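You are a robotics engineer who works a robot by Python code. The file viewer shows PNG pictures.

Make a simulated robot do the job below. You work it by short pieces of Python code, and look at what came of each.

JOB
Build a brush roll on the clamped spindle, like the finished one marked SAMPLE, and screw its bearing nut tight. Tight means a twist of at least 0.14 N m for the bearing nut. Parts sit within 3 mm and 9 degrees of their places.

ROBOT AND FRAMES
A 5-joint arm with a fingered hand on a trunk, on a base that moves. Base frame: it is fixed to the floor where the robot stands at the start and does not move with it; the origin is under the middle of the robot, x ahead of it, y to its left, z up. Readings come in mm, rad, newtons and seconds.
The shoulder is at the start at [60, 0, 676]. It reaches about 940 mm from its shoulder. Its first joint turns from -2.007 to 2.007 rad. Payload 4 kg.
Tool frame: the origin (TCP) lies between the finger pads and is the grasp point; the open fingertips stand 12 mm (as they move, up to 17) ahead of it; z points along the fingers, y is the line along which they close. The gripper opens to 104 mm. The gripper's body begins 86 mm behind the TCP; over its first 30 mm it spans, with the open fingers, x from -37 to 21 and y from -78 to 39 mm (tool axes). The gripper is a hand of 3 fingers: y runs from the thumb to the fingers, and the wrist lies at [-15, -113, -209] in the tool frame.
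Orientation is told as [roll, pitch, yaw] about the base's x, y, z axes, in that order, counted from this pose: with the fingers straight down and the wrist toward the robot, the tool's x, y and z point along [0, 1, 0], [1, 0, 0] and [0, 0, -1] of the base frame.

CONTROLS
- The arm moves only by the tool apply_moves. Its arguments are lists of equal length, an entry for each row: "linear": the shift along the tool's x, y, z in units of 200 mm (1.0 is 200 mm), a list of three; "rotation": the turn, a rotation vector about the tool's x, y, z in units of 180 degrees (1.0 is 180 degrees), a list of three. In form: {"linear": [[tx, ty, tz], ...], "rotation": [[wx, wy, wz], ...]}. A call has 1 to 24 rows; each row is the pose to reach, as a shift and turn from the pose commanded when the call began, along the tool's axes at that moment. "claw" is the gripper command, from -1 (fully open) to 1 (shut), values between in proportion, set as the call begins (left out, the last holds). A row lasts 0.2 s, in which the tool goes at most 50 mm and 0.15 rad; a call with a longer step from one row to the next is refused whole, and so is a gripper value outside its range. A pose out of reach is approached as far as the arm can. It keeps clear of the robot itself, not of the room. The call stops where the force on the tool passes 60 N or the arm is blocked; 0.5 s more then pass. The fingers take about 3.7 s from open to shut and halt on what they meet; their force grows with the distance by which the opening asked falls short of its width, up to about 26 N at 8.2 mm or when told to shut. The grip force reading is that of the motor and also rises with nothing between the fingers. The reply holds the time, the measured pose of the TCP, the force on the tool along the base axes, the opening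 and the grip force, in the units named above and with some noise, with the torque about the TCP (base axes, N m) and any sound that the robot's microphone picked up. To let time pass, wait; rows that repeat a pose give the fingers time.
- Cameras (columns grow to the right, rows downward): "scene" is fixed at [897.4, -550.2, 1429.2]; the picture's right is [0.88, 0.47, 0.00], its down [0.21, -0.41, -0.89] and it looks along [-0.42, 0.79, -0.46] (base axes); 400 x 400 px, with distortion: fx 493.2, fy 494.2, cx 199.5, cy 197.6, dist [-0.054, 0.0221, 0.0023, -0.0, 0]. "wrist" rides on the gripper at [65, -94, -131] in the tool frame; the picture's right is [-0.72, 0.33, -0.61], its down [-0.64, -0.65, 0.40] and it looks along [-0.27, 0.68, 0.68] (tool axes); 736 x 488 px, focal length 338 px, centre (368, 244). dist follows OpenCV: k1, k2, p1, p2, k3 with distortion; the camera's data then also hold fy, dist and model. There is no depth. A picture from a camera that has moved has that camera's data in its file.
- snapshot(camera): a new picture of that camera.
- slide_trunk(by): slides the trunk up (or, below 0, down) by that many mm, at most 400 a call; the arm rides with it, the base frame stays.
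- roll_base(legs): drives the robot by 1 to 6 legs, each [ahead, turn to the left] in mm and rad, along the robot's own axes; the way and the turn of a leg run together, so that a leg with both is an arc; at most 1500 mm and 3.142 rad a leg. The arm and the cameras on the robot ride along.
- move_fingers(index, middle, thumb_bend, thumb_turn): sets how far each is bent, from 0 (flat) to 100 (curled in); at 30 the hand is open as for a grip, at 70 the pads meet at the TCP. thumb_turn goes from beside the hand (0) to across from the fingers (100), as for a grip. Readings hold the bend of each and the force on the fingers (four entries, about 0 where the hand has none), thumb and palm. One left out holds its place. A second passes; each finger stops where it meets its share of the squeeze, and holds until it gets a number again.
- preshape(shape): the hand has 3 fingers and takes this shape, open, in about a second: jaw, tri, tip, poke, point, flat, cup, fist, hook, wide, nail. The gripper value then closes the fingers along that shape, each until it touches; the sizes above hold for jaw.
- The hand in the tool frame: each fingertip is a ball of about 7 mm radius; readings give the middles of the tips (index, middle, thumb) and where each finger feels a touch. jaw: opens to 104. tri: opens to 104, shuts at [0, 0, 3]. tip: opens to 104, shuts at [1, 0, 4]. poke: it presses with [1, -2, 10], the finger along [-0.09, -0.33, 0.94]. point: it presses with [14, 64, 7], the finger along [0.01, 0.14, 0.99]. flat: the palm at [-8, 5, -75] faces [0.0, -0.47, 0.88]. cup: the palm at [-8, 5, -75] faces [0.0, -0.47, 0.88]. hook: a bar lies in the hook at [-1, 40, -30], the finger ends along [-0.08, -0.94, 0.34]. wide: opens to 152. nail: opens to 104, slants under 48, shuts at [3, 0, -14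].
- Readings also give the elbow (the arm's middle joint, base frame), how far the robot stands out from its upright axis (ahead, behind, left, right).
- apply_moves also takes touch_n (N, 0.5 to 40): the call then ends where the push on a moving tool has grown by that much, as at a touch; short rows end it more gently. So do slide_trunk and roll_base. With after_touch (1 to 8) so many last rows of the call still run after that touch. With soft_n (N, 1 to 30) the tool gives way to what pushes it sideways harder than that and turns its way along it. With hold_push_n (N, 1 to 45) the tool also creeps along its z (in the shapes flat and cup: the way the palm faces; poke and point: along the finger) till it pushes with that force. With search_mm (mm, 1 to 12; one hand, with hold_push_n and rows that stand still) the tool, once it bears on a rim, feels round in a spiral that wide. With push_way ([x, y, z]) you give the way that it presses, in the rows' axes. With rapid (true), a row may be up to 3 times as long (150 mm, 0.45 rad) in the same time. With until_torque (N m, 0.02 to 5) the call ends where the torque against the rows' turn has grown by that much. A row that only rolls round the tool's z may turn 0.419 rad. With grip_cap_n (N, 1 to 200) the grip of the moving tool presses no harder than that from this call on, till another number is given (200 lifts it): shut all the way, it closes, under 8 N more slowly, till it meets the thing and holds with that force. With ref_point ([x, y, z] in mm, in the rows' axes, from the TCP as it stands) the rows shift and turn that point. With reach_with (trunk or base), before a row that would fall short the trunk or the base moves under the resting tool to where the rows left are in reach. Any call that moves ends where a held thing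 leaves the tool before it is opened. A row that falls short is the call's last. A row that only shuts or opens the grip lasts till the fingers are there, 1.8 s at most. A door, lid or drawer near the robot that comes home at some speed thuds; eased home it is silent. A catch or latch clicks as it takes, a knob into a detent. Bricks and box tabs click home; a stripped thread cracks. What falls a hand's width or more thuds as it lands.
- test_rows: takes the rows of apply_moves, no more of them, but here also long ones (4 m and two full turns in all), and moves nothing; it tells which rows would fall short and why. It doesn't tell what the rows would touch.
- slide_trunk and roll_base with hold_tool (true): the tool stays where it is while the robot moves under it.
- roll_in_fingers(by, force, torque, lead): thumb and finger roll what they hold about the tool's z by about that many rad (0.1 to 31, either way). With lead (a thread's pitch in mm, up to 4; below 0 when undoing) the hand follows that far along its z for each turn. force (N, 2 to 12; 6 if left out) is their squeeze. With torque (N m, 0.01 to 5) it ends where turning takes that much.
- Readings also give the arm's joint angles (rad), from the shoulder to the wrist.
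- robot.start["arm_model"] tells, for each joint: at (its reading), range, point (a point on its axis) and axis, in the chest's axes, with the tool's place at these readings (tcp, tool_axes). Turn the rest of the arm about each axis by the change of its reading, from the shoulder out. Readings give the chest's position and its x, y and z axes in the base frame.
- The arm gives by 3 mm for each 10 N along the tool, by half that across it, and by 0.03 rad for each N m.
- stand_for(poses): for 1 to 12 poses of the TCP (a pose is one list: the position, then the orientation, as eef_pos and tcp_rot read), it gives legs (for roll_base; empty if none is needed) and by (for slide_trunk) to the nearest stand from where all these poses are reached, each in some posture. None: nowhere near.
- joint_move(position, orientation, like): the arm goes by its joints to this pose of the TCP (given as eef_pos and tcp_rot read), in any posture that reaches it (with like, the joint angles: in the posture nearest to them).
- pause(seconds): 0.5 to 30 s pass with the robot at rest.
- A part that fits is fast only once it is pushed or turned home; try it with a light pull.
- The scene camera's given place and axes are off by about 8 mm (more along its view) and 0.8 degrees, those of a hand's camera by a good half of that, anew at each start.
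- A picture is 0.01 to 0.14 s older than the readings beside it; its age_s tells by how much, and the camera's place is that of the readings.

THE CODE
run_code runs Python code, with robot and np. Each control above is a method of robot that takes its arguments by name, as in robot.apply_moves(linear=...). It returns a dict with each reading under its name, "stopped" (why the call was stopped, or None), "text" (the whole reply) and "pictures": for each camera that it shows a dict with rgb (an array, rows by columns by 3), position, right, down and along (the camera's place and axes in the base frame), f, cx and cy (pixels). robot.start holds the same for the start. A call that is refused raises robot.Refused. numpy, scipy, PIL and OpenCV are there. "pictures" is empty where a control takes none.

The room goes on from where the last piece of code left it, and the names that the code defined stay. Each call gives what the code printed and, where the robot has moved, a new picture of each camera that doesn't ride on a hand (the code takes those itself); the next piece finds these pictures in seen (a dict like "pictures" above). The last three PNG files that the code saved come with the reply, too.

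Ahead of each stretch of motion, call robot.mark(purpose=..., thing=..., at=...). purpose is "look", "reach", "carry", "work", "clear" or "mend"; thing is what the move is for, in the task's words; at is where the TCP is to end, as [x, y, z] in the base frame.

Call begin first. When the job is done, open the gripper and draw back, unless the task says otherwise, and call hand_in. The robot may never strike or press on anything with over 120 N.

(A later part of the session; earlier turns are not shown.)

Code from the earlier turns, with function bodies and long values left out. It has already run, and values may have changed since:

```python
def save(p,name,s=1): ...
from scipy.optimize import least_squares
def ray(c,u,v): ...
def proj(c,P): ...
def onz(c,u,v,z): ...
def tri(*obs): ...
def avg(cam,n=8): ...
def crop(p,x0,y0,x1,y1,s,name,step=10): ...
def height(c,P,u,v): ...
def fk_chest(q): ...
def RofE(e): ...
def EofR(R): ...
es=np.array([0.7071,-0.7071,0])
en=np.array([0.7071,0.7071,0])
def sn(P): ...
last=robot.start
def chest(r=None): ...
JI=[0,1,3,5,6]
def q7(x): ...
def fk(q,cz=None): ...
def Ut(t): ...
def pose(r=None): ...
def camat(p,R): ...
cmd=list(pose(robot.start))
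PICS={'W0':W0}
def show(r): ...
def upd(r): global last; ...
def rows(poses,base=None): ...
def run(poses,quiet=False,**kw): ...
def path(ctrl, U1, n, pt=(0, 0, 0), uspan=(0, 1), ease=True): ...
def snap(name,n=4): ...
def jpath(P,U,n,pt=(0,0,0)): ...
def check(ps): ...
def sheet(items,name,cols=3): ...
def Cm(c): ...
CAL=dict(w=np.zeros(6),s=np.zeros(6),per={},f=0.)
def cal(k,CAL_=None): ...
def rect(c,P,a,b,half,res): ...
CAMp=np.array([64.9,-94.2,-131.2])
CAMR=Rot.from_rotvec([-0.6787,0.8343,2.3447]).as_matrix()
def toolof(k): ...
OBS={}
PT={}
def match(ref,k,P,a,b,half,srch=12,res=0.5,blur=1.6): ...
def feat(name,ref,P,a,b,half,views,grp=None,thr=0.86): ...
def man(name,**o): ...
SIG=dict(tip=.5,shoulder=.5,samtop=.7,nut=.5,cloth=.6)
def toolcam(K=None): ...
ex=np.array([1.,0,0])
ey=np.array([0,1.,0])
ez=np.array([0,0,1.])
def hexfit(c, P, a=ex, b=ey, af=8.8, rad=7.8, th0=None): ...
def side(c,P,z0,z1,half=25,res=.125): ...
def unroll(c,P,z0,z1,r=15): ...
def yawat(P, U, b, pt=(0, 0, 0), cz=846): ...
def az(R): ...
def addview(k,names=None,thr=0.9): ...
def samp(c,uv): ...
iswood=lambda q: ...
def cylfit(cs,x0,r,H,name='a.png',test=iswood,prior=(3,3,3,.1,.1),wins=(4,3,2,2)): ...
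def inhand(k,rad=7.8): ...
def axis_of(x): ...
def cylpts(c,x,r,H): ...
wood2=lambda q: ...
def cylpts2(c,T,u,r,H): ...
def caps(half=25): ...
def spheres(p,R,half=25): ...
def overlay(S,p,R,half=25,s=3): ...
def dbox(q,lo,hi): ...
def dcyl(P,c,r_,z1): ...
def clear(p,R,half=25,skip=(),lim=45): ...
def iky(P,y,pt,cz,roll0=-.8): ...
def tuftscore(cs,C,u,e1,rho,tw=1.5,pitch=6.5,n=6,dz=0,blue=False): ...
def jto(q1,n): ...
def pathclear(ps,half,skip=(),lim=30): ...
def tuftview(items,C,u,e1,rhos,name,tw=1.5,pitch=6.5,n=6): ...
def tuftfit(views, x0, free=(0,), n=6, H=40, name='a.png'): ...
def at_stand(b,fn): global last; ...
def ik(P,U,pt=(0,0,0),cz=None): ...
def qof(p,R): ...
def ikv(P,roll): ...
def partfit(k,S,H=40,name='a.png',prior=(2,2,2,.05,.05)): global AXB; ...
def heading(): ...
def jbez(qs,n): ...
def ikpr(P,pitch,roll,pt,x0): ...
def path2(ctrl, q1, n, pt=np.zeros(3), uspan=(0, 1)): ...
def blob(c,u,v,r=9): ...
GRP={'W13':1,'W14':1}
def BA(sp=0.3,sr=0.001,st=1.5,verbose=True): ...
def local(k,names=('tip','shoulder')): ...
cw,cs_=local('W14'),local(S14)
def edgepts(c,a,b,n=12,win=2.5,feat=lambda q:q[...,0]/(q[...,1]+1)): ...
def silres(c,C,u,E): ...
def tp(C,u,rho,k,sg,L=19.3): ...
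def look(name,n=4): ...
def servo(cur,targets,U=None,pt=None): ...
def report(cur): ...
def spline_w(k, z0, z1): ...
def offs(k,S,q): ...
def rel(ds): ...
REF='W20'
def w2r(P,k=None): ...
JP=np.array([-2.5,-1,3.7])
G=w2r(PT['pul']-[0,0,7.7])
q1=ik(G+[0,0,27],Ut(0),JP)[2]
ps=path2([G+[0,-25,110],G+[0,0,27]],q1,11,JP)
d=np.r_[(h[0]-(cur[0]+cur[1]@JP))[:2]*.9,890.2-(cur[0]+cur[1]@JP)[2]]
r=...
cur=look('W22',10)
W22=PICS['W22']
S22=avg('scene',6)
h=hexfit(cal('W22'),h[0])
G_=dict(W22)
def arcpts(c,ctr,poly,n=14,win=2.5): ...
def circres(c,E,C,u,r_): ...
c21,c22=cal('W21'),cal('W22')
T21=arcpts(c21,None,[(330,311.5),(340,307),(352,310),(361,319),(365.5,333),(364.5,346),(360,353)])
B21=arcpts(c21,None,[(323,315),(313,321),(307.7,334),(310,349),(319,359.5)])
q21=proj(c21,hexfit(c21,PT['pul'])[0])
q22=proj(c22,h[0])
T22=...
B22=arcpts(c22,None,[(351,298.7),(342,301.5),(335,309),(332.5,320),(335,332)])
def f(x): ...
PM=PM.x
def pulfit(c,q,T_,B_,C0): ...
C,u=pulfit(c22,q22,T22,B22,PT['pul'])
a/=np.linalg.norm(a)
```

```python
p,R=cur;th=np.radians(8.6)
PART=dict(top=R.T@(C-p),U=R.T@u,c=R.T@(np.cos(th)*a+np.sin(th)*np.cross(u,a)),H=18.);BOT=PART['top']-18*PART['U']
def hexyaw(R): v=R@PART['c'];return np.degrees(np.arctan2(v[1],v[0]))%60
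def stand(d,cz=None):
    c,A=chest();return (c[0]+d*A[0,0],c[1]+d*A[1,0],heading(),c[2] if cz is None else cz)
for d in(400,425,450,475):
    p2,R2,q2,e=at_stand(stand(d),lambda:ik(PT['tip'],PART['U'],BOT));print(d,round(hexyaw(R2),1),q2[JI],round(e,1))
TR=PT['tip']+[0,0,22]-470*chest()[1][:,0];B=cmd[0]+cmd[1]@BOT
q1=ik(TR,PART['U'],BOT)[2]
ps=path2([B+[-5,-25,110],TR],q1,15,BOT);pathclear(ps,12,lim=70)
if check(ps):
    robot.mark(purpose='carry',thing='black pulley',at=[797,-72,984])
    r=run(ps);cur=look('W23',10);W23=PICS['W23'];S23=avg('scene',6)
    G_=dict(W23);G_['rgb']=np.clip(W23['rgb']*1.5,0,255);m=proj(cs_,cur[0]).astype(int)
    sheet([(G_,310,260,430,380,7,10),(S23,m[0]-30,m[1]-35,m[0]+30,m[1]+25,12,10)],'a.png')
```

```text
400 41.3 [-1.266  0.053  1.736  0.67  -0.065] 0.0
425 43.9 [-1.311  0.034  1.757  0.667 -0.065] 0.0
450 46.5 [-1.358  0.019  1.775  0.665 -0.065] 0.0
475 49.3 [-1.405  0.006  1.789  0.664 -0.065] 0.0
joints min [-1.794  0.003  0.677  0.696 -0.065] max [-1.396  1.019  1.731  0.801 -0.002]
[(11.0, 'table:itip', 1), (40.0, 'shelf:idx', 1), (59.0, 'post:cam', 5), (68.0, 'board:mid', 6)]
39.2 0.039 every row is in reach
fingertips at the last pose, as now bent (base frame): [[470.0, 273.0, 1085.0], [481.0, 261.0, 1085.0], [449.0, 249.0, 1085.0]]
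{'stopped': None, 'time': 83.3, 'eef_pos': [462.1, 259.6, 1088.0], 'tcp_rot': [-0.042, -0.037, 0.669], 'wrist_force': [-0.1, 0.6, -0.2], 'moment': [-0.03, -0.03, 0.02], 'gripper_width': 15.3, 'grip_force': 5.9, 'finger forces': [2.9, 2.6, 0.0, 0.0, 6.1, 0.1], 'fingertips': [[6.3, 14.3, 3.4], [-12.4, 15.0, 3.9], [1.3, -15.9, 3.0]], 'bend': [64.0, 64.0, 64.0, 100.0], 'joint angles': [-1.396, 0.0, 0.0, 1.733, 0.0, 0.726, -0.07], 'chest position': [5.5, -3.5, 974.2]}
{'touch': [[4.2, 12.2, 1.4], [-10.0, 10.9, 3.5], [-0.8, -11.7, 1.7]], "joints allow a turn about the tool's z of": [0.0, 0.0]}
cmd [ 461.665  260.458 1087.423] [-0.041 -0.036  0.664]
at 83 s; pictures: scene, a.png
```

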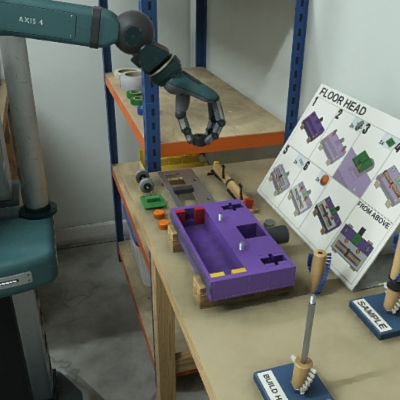

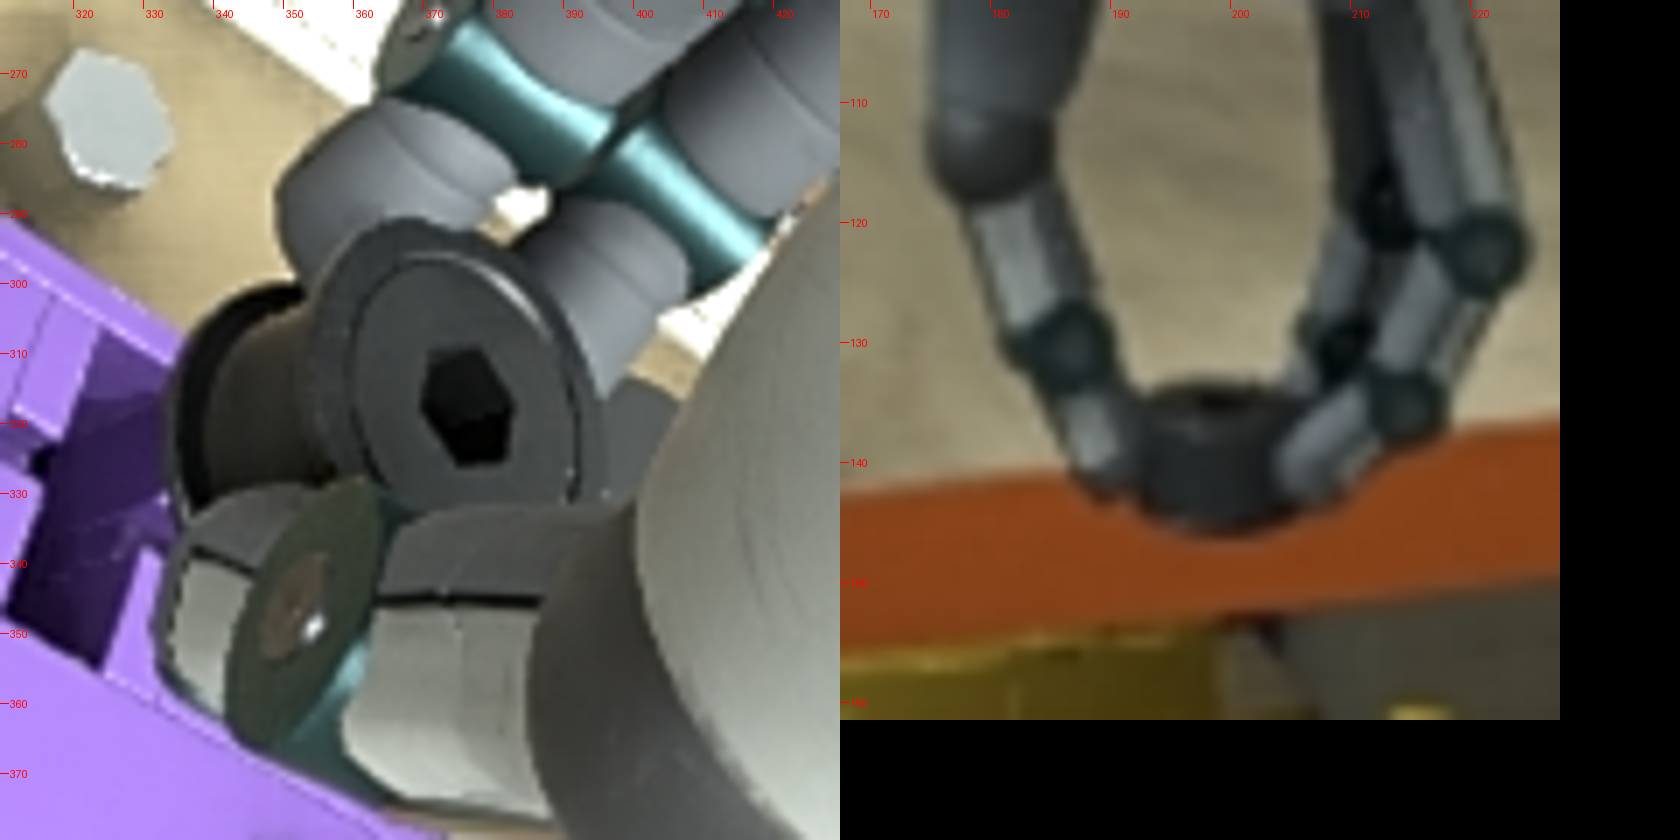

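```python
h,u=inhand('W23');dy=h[1]-hexyaw(cur[1]);d=441-dy/.105;print(dy,d)
d=float(np.clip(d,420,465))
r=upd(robot.roll_base(legs=[[d,0]]));show(r)
W24=snap('W24',10);S24=avg('scene',8);cmd[:]=toolof('W24');GRP['W24']=3;save(W24,'b.png',2)
print([proj(cal('W24'),PT[n]) for n in('tip','shoulder')],hexyaw(cmd[1]),cmd[0]+cmd[1]@BOT-PT['tip'])
G_=dict(W24);G_['rgb']=np.clip(W24['rgb']*1.3,0,255);m=proj(cs_,cmd[0]).astype(int)
sheet([(G_,300,270,420,390,7,10),(S24,m[0]-30,m[1]-25,m[0]+40,m[1]+45,12,10)],'a.png')
```

```text
hex (array([ 464.896,  255.599, 1091.724]), np.float64(48.7), np.float64(8.4), 2.6) in tool [-3.171  1.067 -4.025] expected yaw 48.897114299741126 u [-0.003 -0.     1.   ]
-0.1971142997411235 442.87727904515356
{'stopped': None, 'time': 86.2, 'eef_pos': [776.4, -51.8, 1088.1], 'tcp_rot': [-0.043, -0.035, 0.671], 'wrist_force': [-0.3, -0.3, 0.5], 'moment': [0.04, 0.01, 0.0], 'gripper_width': 15.3, 'grip_force': 6.2, 'finger forces': [3.0, 2.8, 0.0, 0.0, 6.1, 0.1], 'fingertips': [[6.3, 14.3, 3.4], [-12.4, 15.0, 3.9], [1.3, -15.9, 3.0]], 'bend': [64.0, 64.0, 64.0, 100.0], 'joint angles': [-1.396, 0.0, 0.0, 1.731, 0.0, 0.726, -0.07], 'chest position': [320.1, -317.1, 975.2]}
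{'touch': [[3.5, 11.7, 1.1], [-8.5, 11.0, 2.8], [-1.2, -11.0, 0.7]]}
[array([363.603, 357.861]), array([351.391, 361.187])] 49.02164688994343 [-18.571  20.502  22.399]
at 86 s; pictures: scene, b.png, a.png
```

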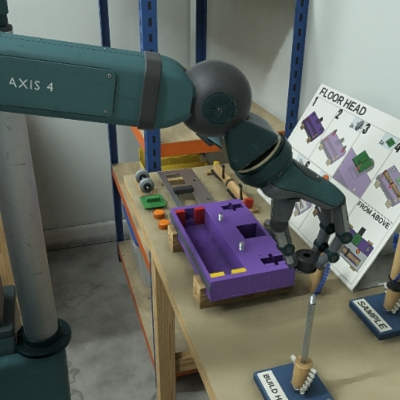

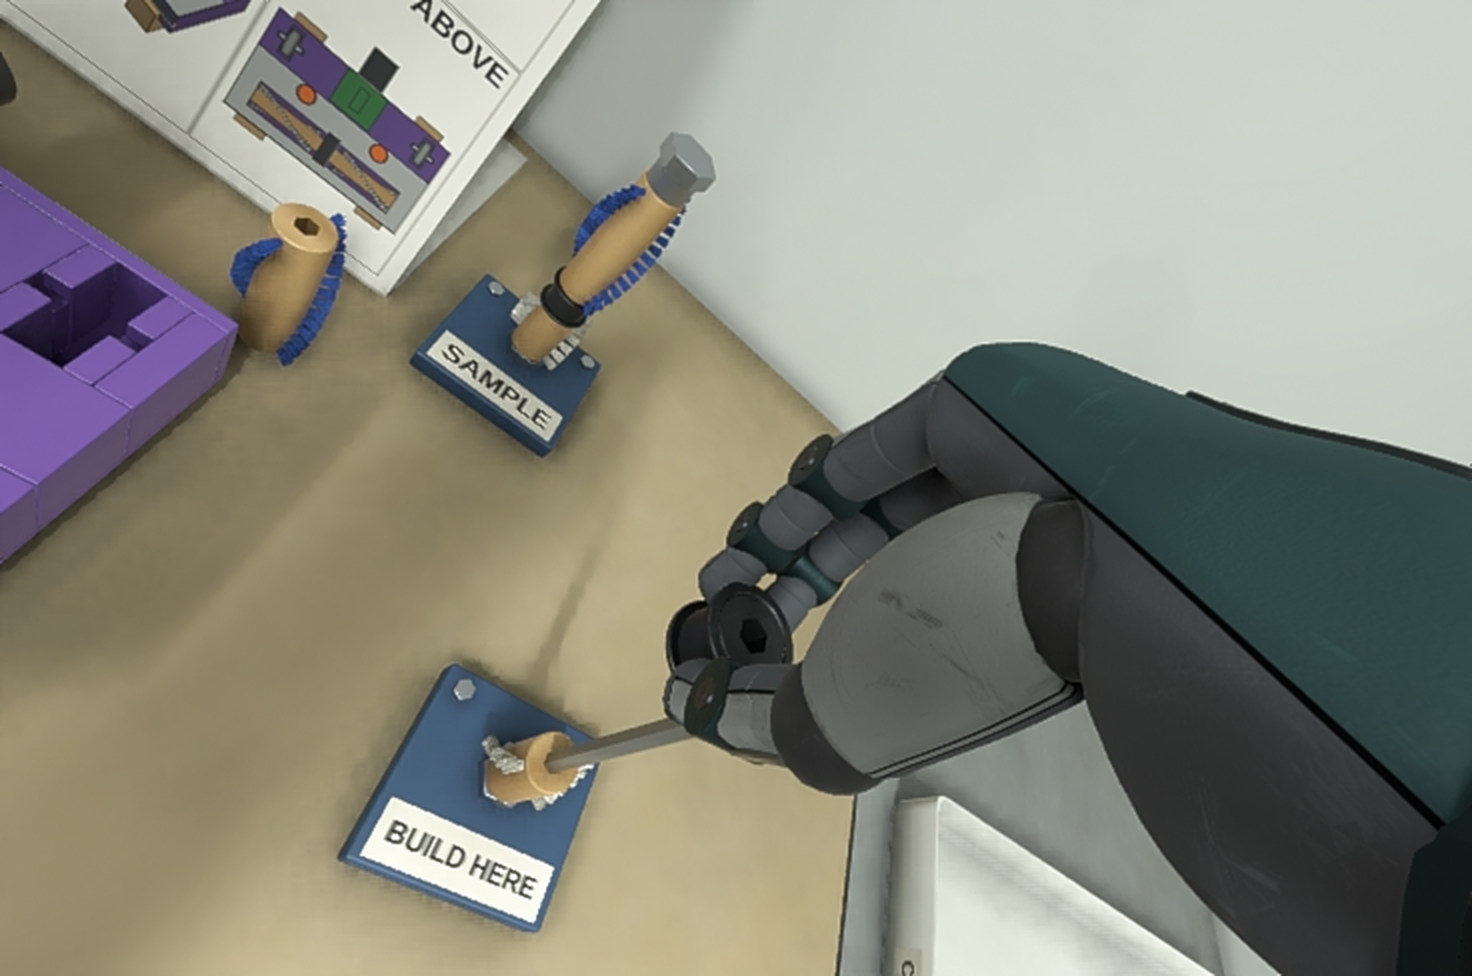

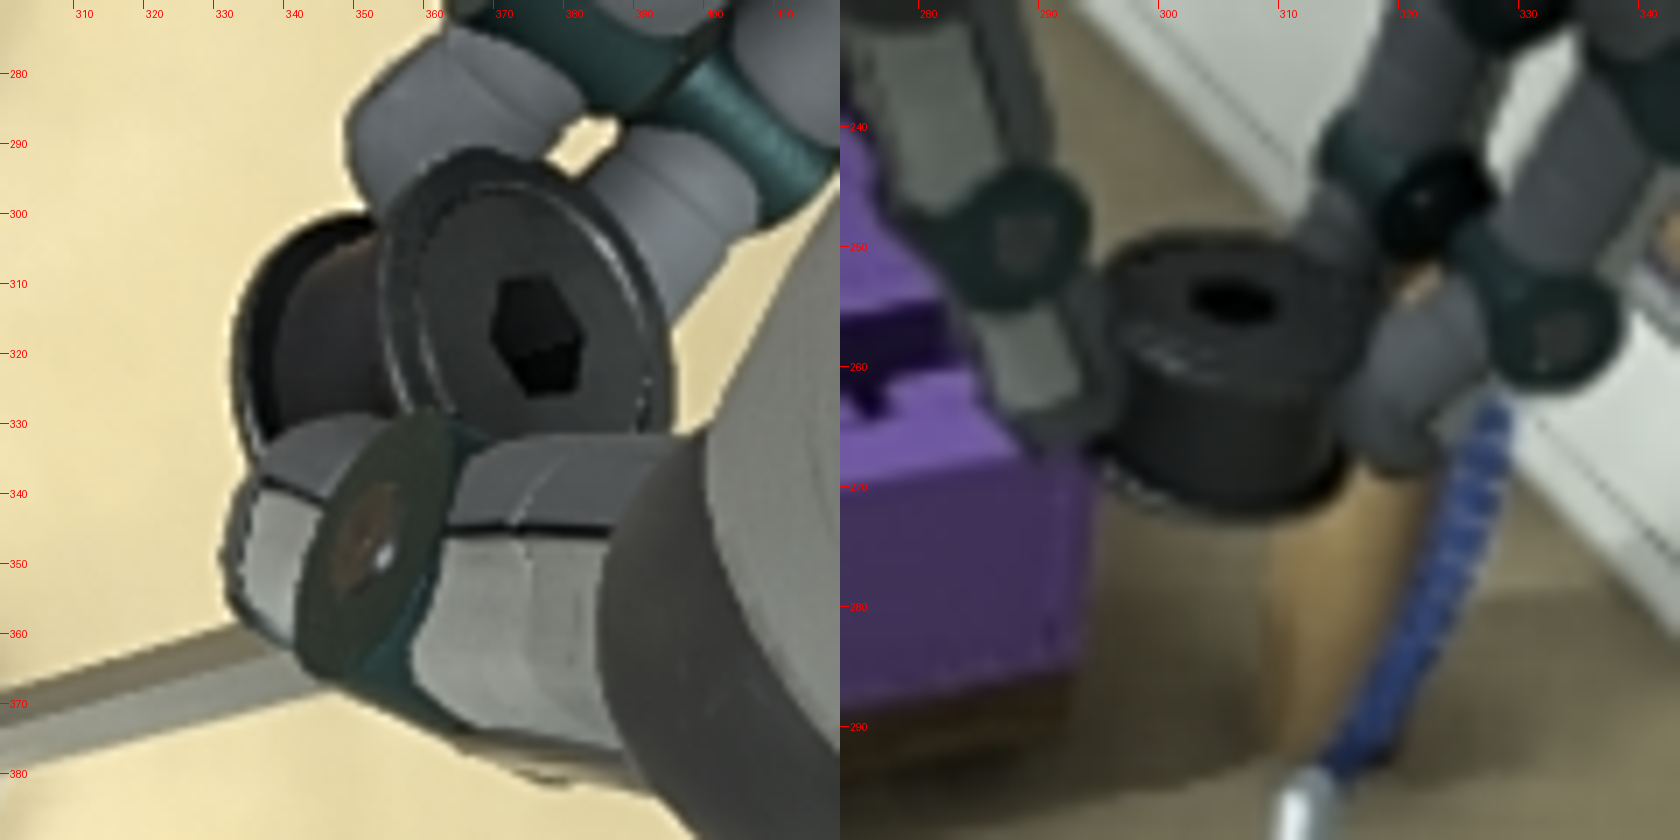

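```python
addview('W24');h=hexfit(cal('W24'),PT['long']);print(h);OBS['long']['W24']=proj(cal('W24'),h[0])
zl=PT['l0'][2]
for i,q in enumerate([(207,421),(231,431),(255,441)]): feat(f'm{i}','W24',onz(cal('W24'),*q,zl),es,-en,11,['W9','S'],'lab',.9)
feat('bolt','W24',onz(cal('W24'),232.5,344.5,zl+3),es,-en,7,['W2','W3','W4','W14'],None,.93);SIG['bolt']=.6
BA();REF='W24';cs_=local(S24);cw=cal('W24');cur=toolof('W24');p,R=cur
def pulboth(k,S,qs,Ts,Bs):
    c=cal(k);s_=local(S);h,_=inhand(k);q=proj(c,h[0])
    T_=arcpts(c,None,[(355,301),(358.5,295),(363,291.7),(369,290.7)],6).tolist()+arcpts(c,None,[(395,317),(395.8,323),(395.8,329.5)],6).tolist()
    B_=arcpts(c,None,[(351,299.7),(342,302.2),(335.5,309),(332.5,320),(334.7,333)])
    T2=arcpts(s_,None,Ts,8,2);B2=arcpts(s_,None,Bs,10,2)
    def f(x):
        u=np.r_[x[3:],1];u/=np.linalg.norm(u);C=x[:3]
        return np.r_[(proj(c,C)-q)*2,(proj(s_,C)-qs)*2,circres(c,T_,C-PM[0]*u,u,PM[1]),circres(c,B_,C-PM[2]*u,u,PM[1]),circres(s_,T2,C-PM[0]*u,u,PM[1]),circres(s_,B2,C-PM[2]*u,u,PM[1])]
    s=least_squares(f,np.r_[h[0],0,0],loss='soft_l1',f_scale=.3);print(s.x[:3],np.degrees(s.x[3:]),s.fun.round(1));u=np.r_[s.x[3:],1];return s.x[:3],u/np.linalg.norm(u)
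C,u=pulboth('W24',S24,(306.2,254.7),[(296,251.2),(301,249),(306,248.6),(311,249.5)],[(297,270.5),(303,272.8),(309,273),(314,271)])
print(R.T@(C-p),R.T@u,PART)
```

```text
W24 [('b8', 0.99), ('b9', 0.99), ('b10', 0.99), ('l0', 0.97), ('l1', 0.98), ('l2', 0.97), ('l3', 0.96)]
(array([750.167, 165.305, 961.388]), np.float64(8.1), np.float64(8.33), 7.3)
m0 [('W9', 0), ('S', 0.94)]
m1 [('W9', 0), ('S', 0.77)]
m2 [('W9', 0), ('S', 0)]
bolt [('W2', 0.95), ('W3', 0.96), ('W4', 0.88), ('W14', 0)]
cost 30.3 388 193 w [-2.239 -5.854 -0.654 -0.006 -0.003 -0.005] s [-3.828  6.104 -8.028  0.005 -0.    -0.009] f 0.13 odo {1: array([0.477, 0.689, 0.001]), 2: array([ 0.061, -1.765,  0.001]), 3: array([ 0.852, -0.925,  0.003])}
W0 7 0.13 [] [-0.015  0.05  -0.138 -0.     0.001  0.   ]
W1 24 0.15 [] [-0.131 -0.468  0.103 -0.001 -0.001 -0.001]
W13 7 0.26 [] [-0.027  0.129  0.128 -0.001  0.     0.002]
W14 6 0.35 [] [ 0.535  0.798 -0.104 -0.001 -0.     0.001]
W19 9 0.09 [] [ 0.626  0.391  0.09   0.    -0.001  0.001]
W2 15 0.19 [] [-0.113  0.129 -0.12  -0.     0.001 -0.001]
W20 6 0.07 [] [-0.366 -2.243  0.116  0.    -0.001  0.001]
W24 10 0.12 [] [ 0.812 -1.326 -0.255 -0.001  0.001  0.003]
W3 11 0.13 [] [-0.078  0.176 -0.113  0.001  0.001  0.001]
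W4 7 0.16 [] [ 0.166  0.074 -0.012  0.001 -0.001  0.   ]
W8 6 0.19 [] [ 0.172  0.006  0.371  0.    -0.001 -0.   ]
W9 3 0.05 [] [ 0.002 -0.042 -0.031 -0.     0.    -0.   ]
S 28 0.17 [] None
{'tip': [797.5, -72.5, 1051.6], 'shoulder': [797.5, -72.5, 1039.6], 'spb': [797.5, -72.5, 901.4], 'long': [750.0, 163.8, 961.3], 'nut': [601.8, 321.5, 901.6], 'pul': [448.4, 620.9, 898.0], 'samtop': [880.2, 154.3, 1062.8]}
hex (array([ 779.376,  -53.518, 1091.682]), np.float64(48.4), np.float64(8.57), 3.9) in tool [-3.094  1.106 -4.027] expected yaw 49.184948070953155 u [-0.002 -0.001  1.   ]
[ 778.497  -53.509 1092.485] [-0.299  0.95 ] [-0.1  0.   0.1 -0.5  0.4  0.3 -0.2 -0.3 -0.1 -0.3 -0.  -0.4 -0.1 -0.2 -0.2 -0.1  0.5  0.2 -0.2 -0.2 -0.3 -0.1 -0.1  0.1  0.2 -0.1 -0.1  0.1 -0.1 -0.2 -0.3
 -0.1  0.  -0.2 -0.1 -0.   0.1  0.4 -1.2 -1.5 -0.8 -0.4 -0.1 -0.  -0.  -0.1 -0.  -0. ]
[-2.574  0.456 -4.877] [-0.025  0.045 -0.999] {'top': array([-2.929,  1.4  , -4.023]), 'U': array([-0.041,  0.036, -0.999]), 'c': array([-0.757,  0.651,  0.055]), 'H': 18.0}
at 86 s; pictures: none, as the robot has not moved
```

```python
PART.update(top=R.T@(C-p),U=np.array([-.029,.042,-.999])/np.linalg.norm([-.029,.042,-.999]));BOT=PART['top']-18*PART['U']
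T=PT['tip'];B=p+R@BOT
tg=[(1-s)**2*B+2*s*(1-s)*(T+[0,0,20])+s*s*(T+[0,0,2.5]) for s in(.1,.3,.58,.84,1)]
r=run(servo(cur,tg),quiet=True);print(r['stopped'],r['wrist_force'])
def darkc(c,u,v,r=6):
    g=np.asarray(c['rgb'],float).mean(-1);U,V=np.meshgrid(np.arange(int(round(u))-r,int(round(u))+r+1),np.arange(int(round(v))-r,int(round(v))+r+1));m=((U-u)/6.)**2+((V-v)/3.6)**2<1
    q=g[V,U];w_=np.clip(np.percentile(q[m],65)-q-3,0,None)*m;return np.array([(w_*U).sum(),(w_*V).sum()])/w_.sum()
def spline_w(k,z0,z1):
    c=cal(k);o=[]
    for z in np.linspace(z0,z1,14):
        P=np.r_[PT['tip'][:2],z];m=proj(c,P);t=proj(c,P+ez)-m;t/=np.linalg.norm(t);n=np.array([t[1],-t[0]]);s=np.arange(-19,19,.1)
        v=np.cross(P-c['position'],ez);hw=abs((proj(c,P+4.4*v/np.linalg.norm(v))-m)@n)
        g=np.mean([samp(c,m+s[:,None]*n+j*t) for j in(-1,0,1)],0);d=np.linalg.norm(g[14:]-g[:-14],axis=1);s2=s[7:-7]
        def pk(msk): i=np.argmax(d*msk);w_=np.clip(d[i-12:i+13]-.5*d[i],0,None);return (w_*s2[i-12:i+13]).sum()/w_.sum()
        o.append((pk(abs(s2+hw)<3.5)+pk(abs(s2-hw)<3.5))/2)
    return np.array(o)
def offs(k,S,qs,z0=975,z1=1020):
    # offset of the held part's top centre from the spindle's axis, from both pictures
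    c=cal(k);e=spline_w(k,z0,z1);h,u=inhand(k);A=h[0];A0=np.r_[PT['tip'][:2],A[2]]
    t=proj(c,A0+ez)-proj(c,A0);t/=np.linalg.norm(t);n=np.array([t[1],-t[0]]);d=(proj(c,A)-proj(c,A0))@n-np.median(e)*1.15
    J=np.array([(proj(c,A0+a)-proj(c,A0))@n for a in(ex,ey)]);s_=local(S)
    ts=proj(s_,A0+ez)-proj(s_,A0);ts/=np.linalg.norm(ts);ns=np.array([-ts[1],ts[0]]);Js=np.array([(proj(s_,A0+a)-proj(s_,A0))@ns for a in(ex,ey)]);ds=(qs-proj(s_,A0))@ns
    o=np.linalg.solve([J,Js],[d,ds]);print('line',e.round(1),'px',round(d,2),round(ds,2),'offset mm',o,'tri',tri((c,*proj(c,A)),(s_,*qs))[0]-PT['tip']);return o
cur=look('W25',8);report(cur);S25=avg('scene',8);W25=PICS['W25']
qs=darkc(S25,*proj(cs_,cur[0]+cur[1]@PART['top']));print(qs,darkc(S24,306.2,254.7));o=offs('W25',S25,qs)
G_=dict(W25);G_['rgb']=np.clip(W25['rgb']*1.3,0,255)
sheet([(G_,280,260,410,390,6,10),(S25,285,255,345,315,13,10)],'a.png')
```

```text
None [0.1, -0.3, 0.8]
bottom-tip [ 0.59  -0.938  2.652] lean [0.125 0.206] az 34.6
[314.91  280.414] [306.343 254.667]
hex (array([ 798.219,  -73.448, 1072.258]), np.float64(44.2), np.float64(8.45), 4.7) in tool [-2.626  0.478 -4.875] expected yaw 45.203941198855155 u [0.002 0.004 1.   ]
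line [-1.1 -2.4 -2.2 -2.1 -2.  -2.  -2.  -2.1 -2.  -2.1 -2.1 -2.3 -2.1 -2.1] px 0.62 -0.14 offset mm [-0.23   0.317] tri [-0.078 -0.789 21.523]
at 88 s; pictures: scene, a.png
```

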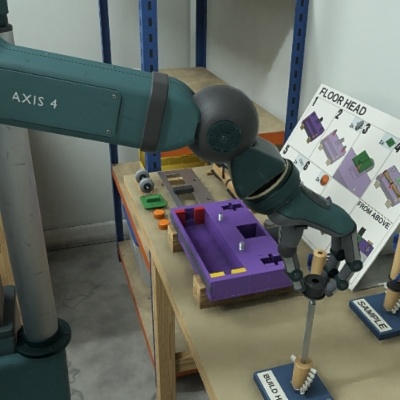

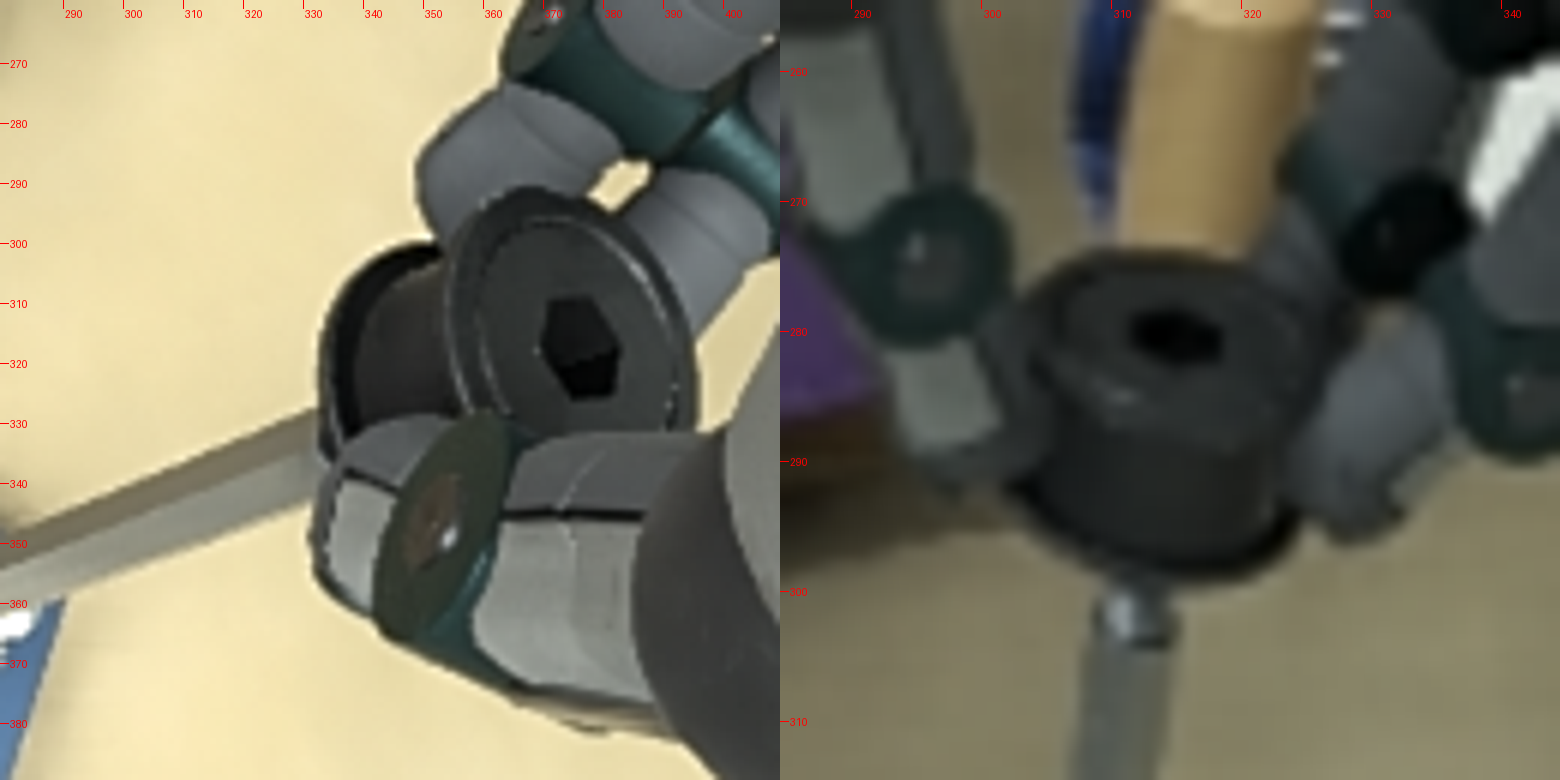

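```python
o=np.array([-.2,.2])
r=run(rel([np.r_[-o,-3],np.r_[-o,-8],np.r_[-o,-12.5]]),quiet=True,touch_n=3);print(r['stopped'],r['wrist_force'])
cur=look('W26',6);report(cur);S26=avg('scene',8)
o=offs('W26',S26,darkc(S26,*proj(cs_,cur[0]+cur[1]@PART['top'])),965,1008)
if not r['stopped'] and np.linalg.norm(o)<.9:
    r=run(rel([np.r_[-o*.8,-z] for z in(1.2,2.4,3.6,4.8,6,9,13)]),quiet=True,touch_n=2.5);print(r['stopped'],r['wrist_force'],r['finger forces'])
    cur=look('W27',6);report(cur);S26=avg('scene',8)
W_=PICS.get('W27',PICS['W26']);G_=dict(W_);G_['rgb']=np.clip(W_['rgb']*1.3,0,255)
sheet([(G_,280,260,410,390,6,10),(S26,285,265,345,325,13,10)],'a.png')
```

```text
None [0.3, 0.2, -0.8]
bottom-tip [ 0.392 -2.114 -9.755] lean [0.081 0.217] az 34.5
hex (array([ 798.011,  -74.616, 1059.852]), np.float64(44.2), np.float64(8.45), 4.6) in tool [-2.625  0.483 -4.875] expected yaw 45.13440098480892 u [0.001 0.004 1.   ]
line [-2.7 -0.4 -1.7 -2.5 -2.4 -2.4 -2.1 -2.3 -2.4 -2.3 -2.3 -2.3 -2.3 -2.2] px -1.47 0.15 offset mm [ 0.338 -0.745] tri [ 0.473 -1.973  8.433]
None [-0.8, -0.7, 0.5] [2.9, 2.9, 0.0, 0.1, 6.3, 0.1]
bottom-tip [ -1.003  -0.589 -23.823] lean [0.206 0.171] az 34.6
at 91 s; pictures: scene, a.png
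```

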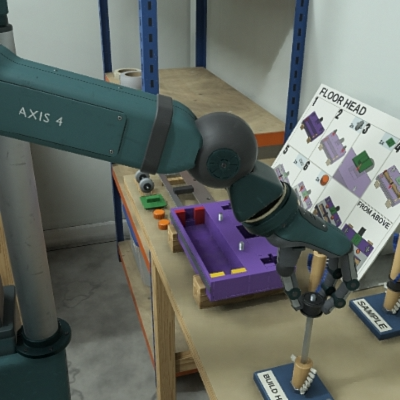

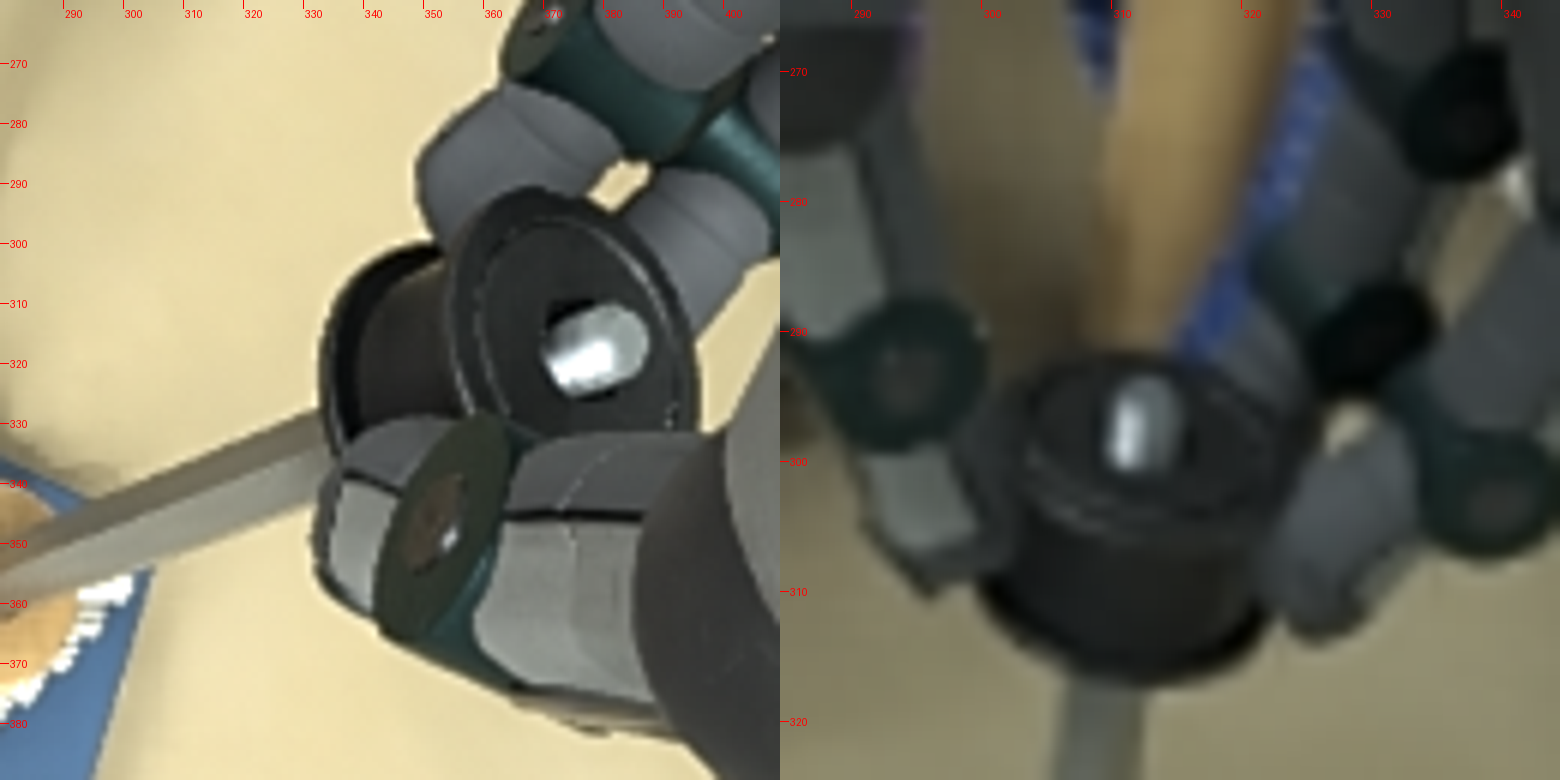

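```python
r=run(rel([(0,0,-z) for z in(10,20,30,40,50,58)]),quiet=True,touch_n=3.5);print(r['stopped'],r['wrist_force'],r['finger forces'],r['eef_pos'])
robot.mark(purpose='clear',thing='black pulley',at=[797,-60,1080])
r=run([tuple(cmd)],claw=0.05,quiet=True);print(r['gripper_width'],r.get('heard'))
cur=look('W28',6);S28=avg('scene',8);crop(S28,250,260,370,400,7,'a.png')
print(proj(cs_,PT['spb']+[0,0,58]))
JP=np.array([-2.5,-1.5,3.7])
for d in(-170,-200,-230):
  for t in(0,12):
    a=at_stand(stand(d),lambda:ik(PT['long']-[0,0,20],Ut(t),JP));b=at_stand(stand(d),lambda:ik(PT['tip']+[0,0,62],Ut(t),JP))
    print(d,t,round(8.7+az(b[1])-az(a[1])+60,1),a[2][JI],clear(*a[:2],24,skip=('long',)))
  n_=at_stand(stand(d),lambda:ik(PT['nut']-[0,0,4],Ut(0),(0,-1,3.7)));print('   nut',n_[2][JI],round(az(n_[1]),1),clear(*n_[:2],20))
```

```text
None [-0.5, -0.8, 0.3] [2.9, 2.9, 0.1, 0.0, 6.3, 0.0] [795.0, -69.9, 984.7]
48.9 None
[304.765 351.083]
-170 0 46.9 [-1.431  0.499  1.465  0.532 -0.   ] ['fh:thumb 11', 'run:ttip 17', 'board:idx 42']
-170 12 46.7 [-1.412  0.472  1.528  0.467  0.339] ['fh:thumb 12', 'run:ttip 19', 'board:itip 44']
   nut [-1.757  0.592  1.443  0.46  -0.   ] 56.0 ['table:itip 9', 'fh:thenar 10', 'run:thumb 11', 'board:mid 16']
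-200 0 47.0 [-1.385  0.511  1.445  0.54  -0.   ] ['fh:thumb 11', 'run:ttip 17', 'board:idx 42']
-200 12 46.9 [-1.366  0.485  1.508  0.474  0.339] ['fh:thumb 12', 'run:ttip 20', 'board:itip 44']
   nut [-1.712  0.576  1.47   0.45  -0.   ] 53.4 ['table:itip 9', 'fh:thenar 9', 'run:thumb 11', 'board:mid 17']
-230 0 47.2 [-1.34   0.528  1.418  0.55  -0.   ] ['fh:thumb 11', 'run:ttip 17', 'board:idx 42']
-230 12 47.1 [-1.322  0.501  1.483  0.484  0.339] ['fh:thumb 13', 'run:ttip 20', 'board:itip 44']
   nut [-1.667  0.564  1.49   0.442 -0.   ] 50.8 ['table:itip 9', 'fh:thenar 9', 'run:thumb 11', 'board:mid 17']
at 95 s; pictures: scene, a.png
```

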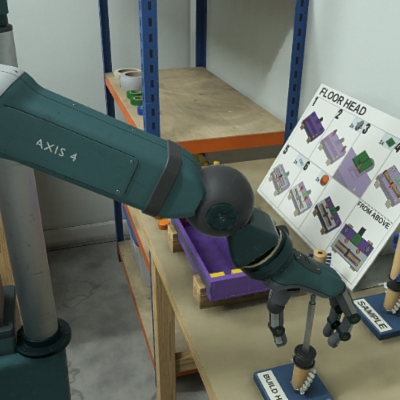

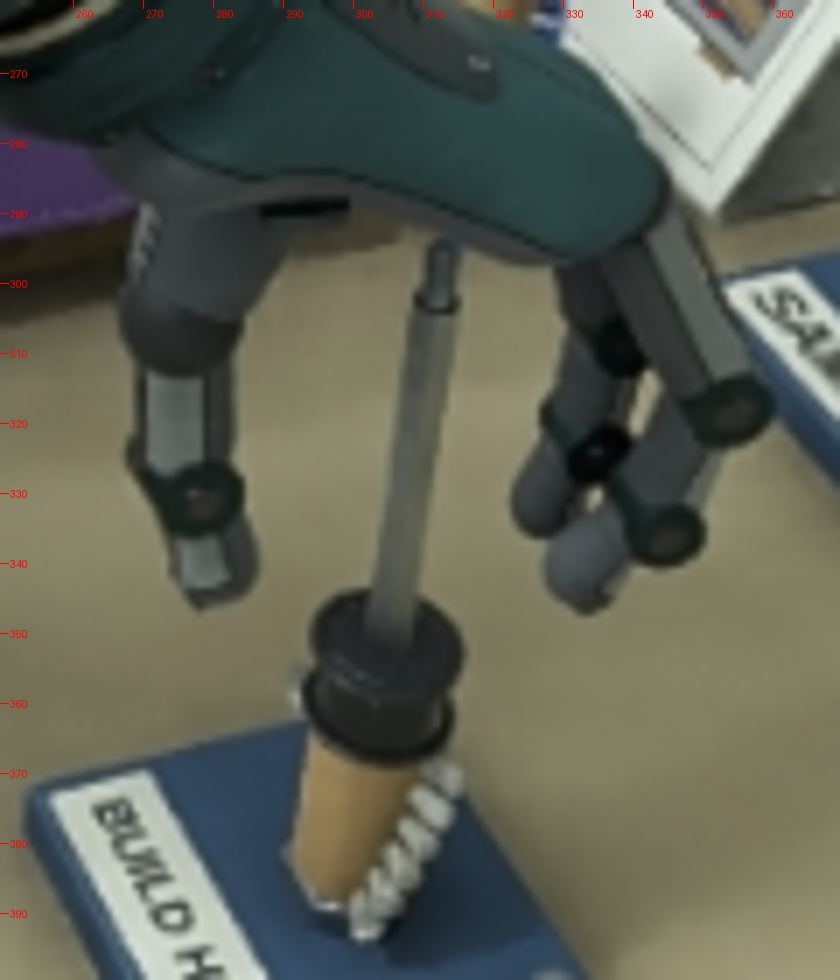

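```python
B=cmd[0]+cmd[1]@JP;bk=-chest()[1][:,0]
q1=ik(B+[0,0,32]+25*bk,Ut(0),JP)[2];ps=path2([B+[0,0,28],B+[0,0,32]+25*bk],q1,4,JP)
r=run(ps,quiet=True);print(r['stopped'],r['wrist_force'])
pathclear([(cmd[0]+d*bk,cmd[1]) for d in range(0,201,10)],25)
robot.mark(purpose='reach',thing='long roll piece with blue bristles',at=[750,164,945])
r=upd(robot.roll_base(legs=[[-190,0]]));print(r['stopped'],r['chest position'])
W29=snap('W29',8);cmd[:]=toolof('W29');GRP['W29']=4;addview('W29');h=hexfit(cal('W29'),PT['long']);print(h)
if h[3]<12 and 7.5<h[2]<9.2: OBS['long']['W29']=proj(cal('W29'),h[0])
BA(verbose=False);REF='W29';save(W29,'b.png',2)
G=w2r(PT['long']);q1=ik(G+[0,0,14],Ut(0),JP)[2]
ps=path2([G+[-8,-8,55],G+[0,0,14]],q1,8,JP);pathclear(ps,25)
if check(ps):
    r=run(ps,quiet=True);cur=look('W30',10);W30=PICS['W30'];S30=avg('scene',6)
    h=hexfit(cal('W30'),PT['long']);print(h,cur[0]+cur[1]@JP,az(cur[1]),r['fingertips'])
    sheet([(W30,290,250,440,420,5,10),(S30,280,205,370,305,8,10)],'a.png')
```

```text
joints min [-1.387  0.058  1.863  0.46  -0.034] max [-1.343  0.073  1.926  0.575 -0.   ]
None [-0.8, -0.2, 1.0]
[(20.0, 'spindle:mtip', 1)]
None [182.7, -182.3, 973.9]
W29 [('b5', 0.99), ('b8', 0.99), ('b9', 0.98), ('b10', 0.98), ('b11', 0.98), ('f1', 0.91), ('f2', 0.95)]
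(array([750.144, 163.893, 961.292]), np.float64(8.0), np.float64(8.32), 6.6)
cost 31.2 413 202 w [-2.23  -5.874 -0.621 -0.007 -0.003 -0.005] s [-3.738  6.061 -8.048  0.005 -0.    -0.01 ] f 0.12 odo {1: array([0.434, 0.685, 0.001]), 2: array([ 0.104, -1.793,  0.001]), 3: array([ 0.86 , -0.912,  0.003]), 4: array([0.954, 0.256, 0.002])}
{'tip': [797.5, -72.5, 1051.6], 'shoulder': [797.5, -72.5, 1039.7], 'spb': [797.5, -72.5, 901.4], 'long': [750.0, 163.8, 961.3], 'nut': [601.8, 321.5, 901.7], 'pul': [448.4, 620.8, 898.0], 'samtop': [880.1, 154.3, 1062.8]}
joints min [-1.397  0.082  1.388  0.582 -0.   ] max [-1.385  0.482  1.83   0.651  0.   ]
[(11.0, 'long:ttip', 8), (26.0, 'fh:ttip', 8)]
25.4 0.002 every row is in reach
fingertips at the last pose, as now bent (base frame): [[772.0, 190.0, 975.0], [781.0, 175.0, 975.0], [722.0, 147.0, 976.0]]
(array([750.76 , 164.869, 961.329]), np.float64(8.8), np.float64(8.41), 8.4) [750.325 164.908 976.179] 35.51721928335329 [[6.4, 31.4, 4.4], [-11.1, 30.6, 4.1], [-0.2, -32.9, 3.2]]
at 100 s; pictures: scene, b.png, a.png
```

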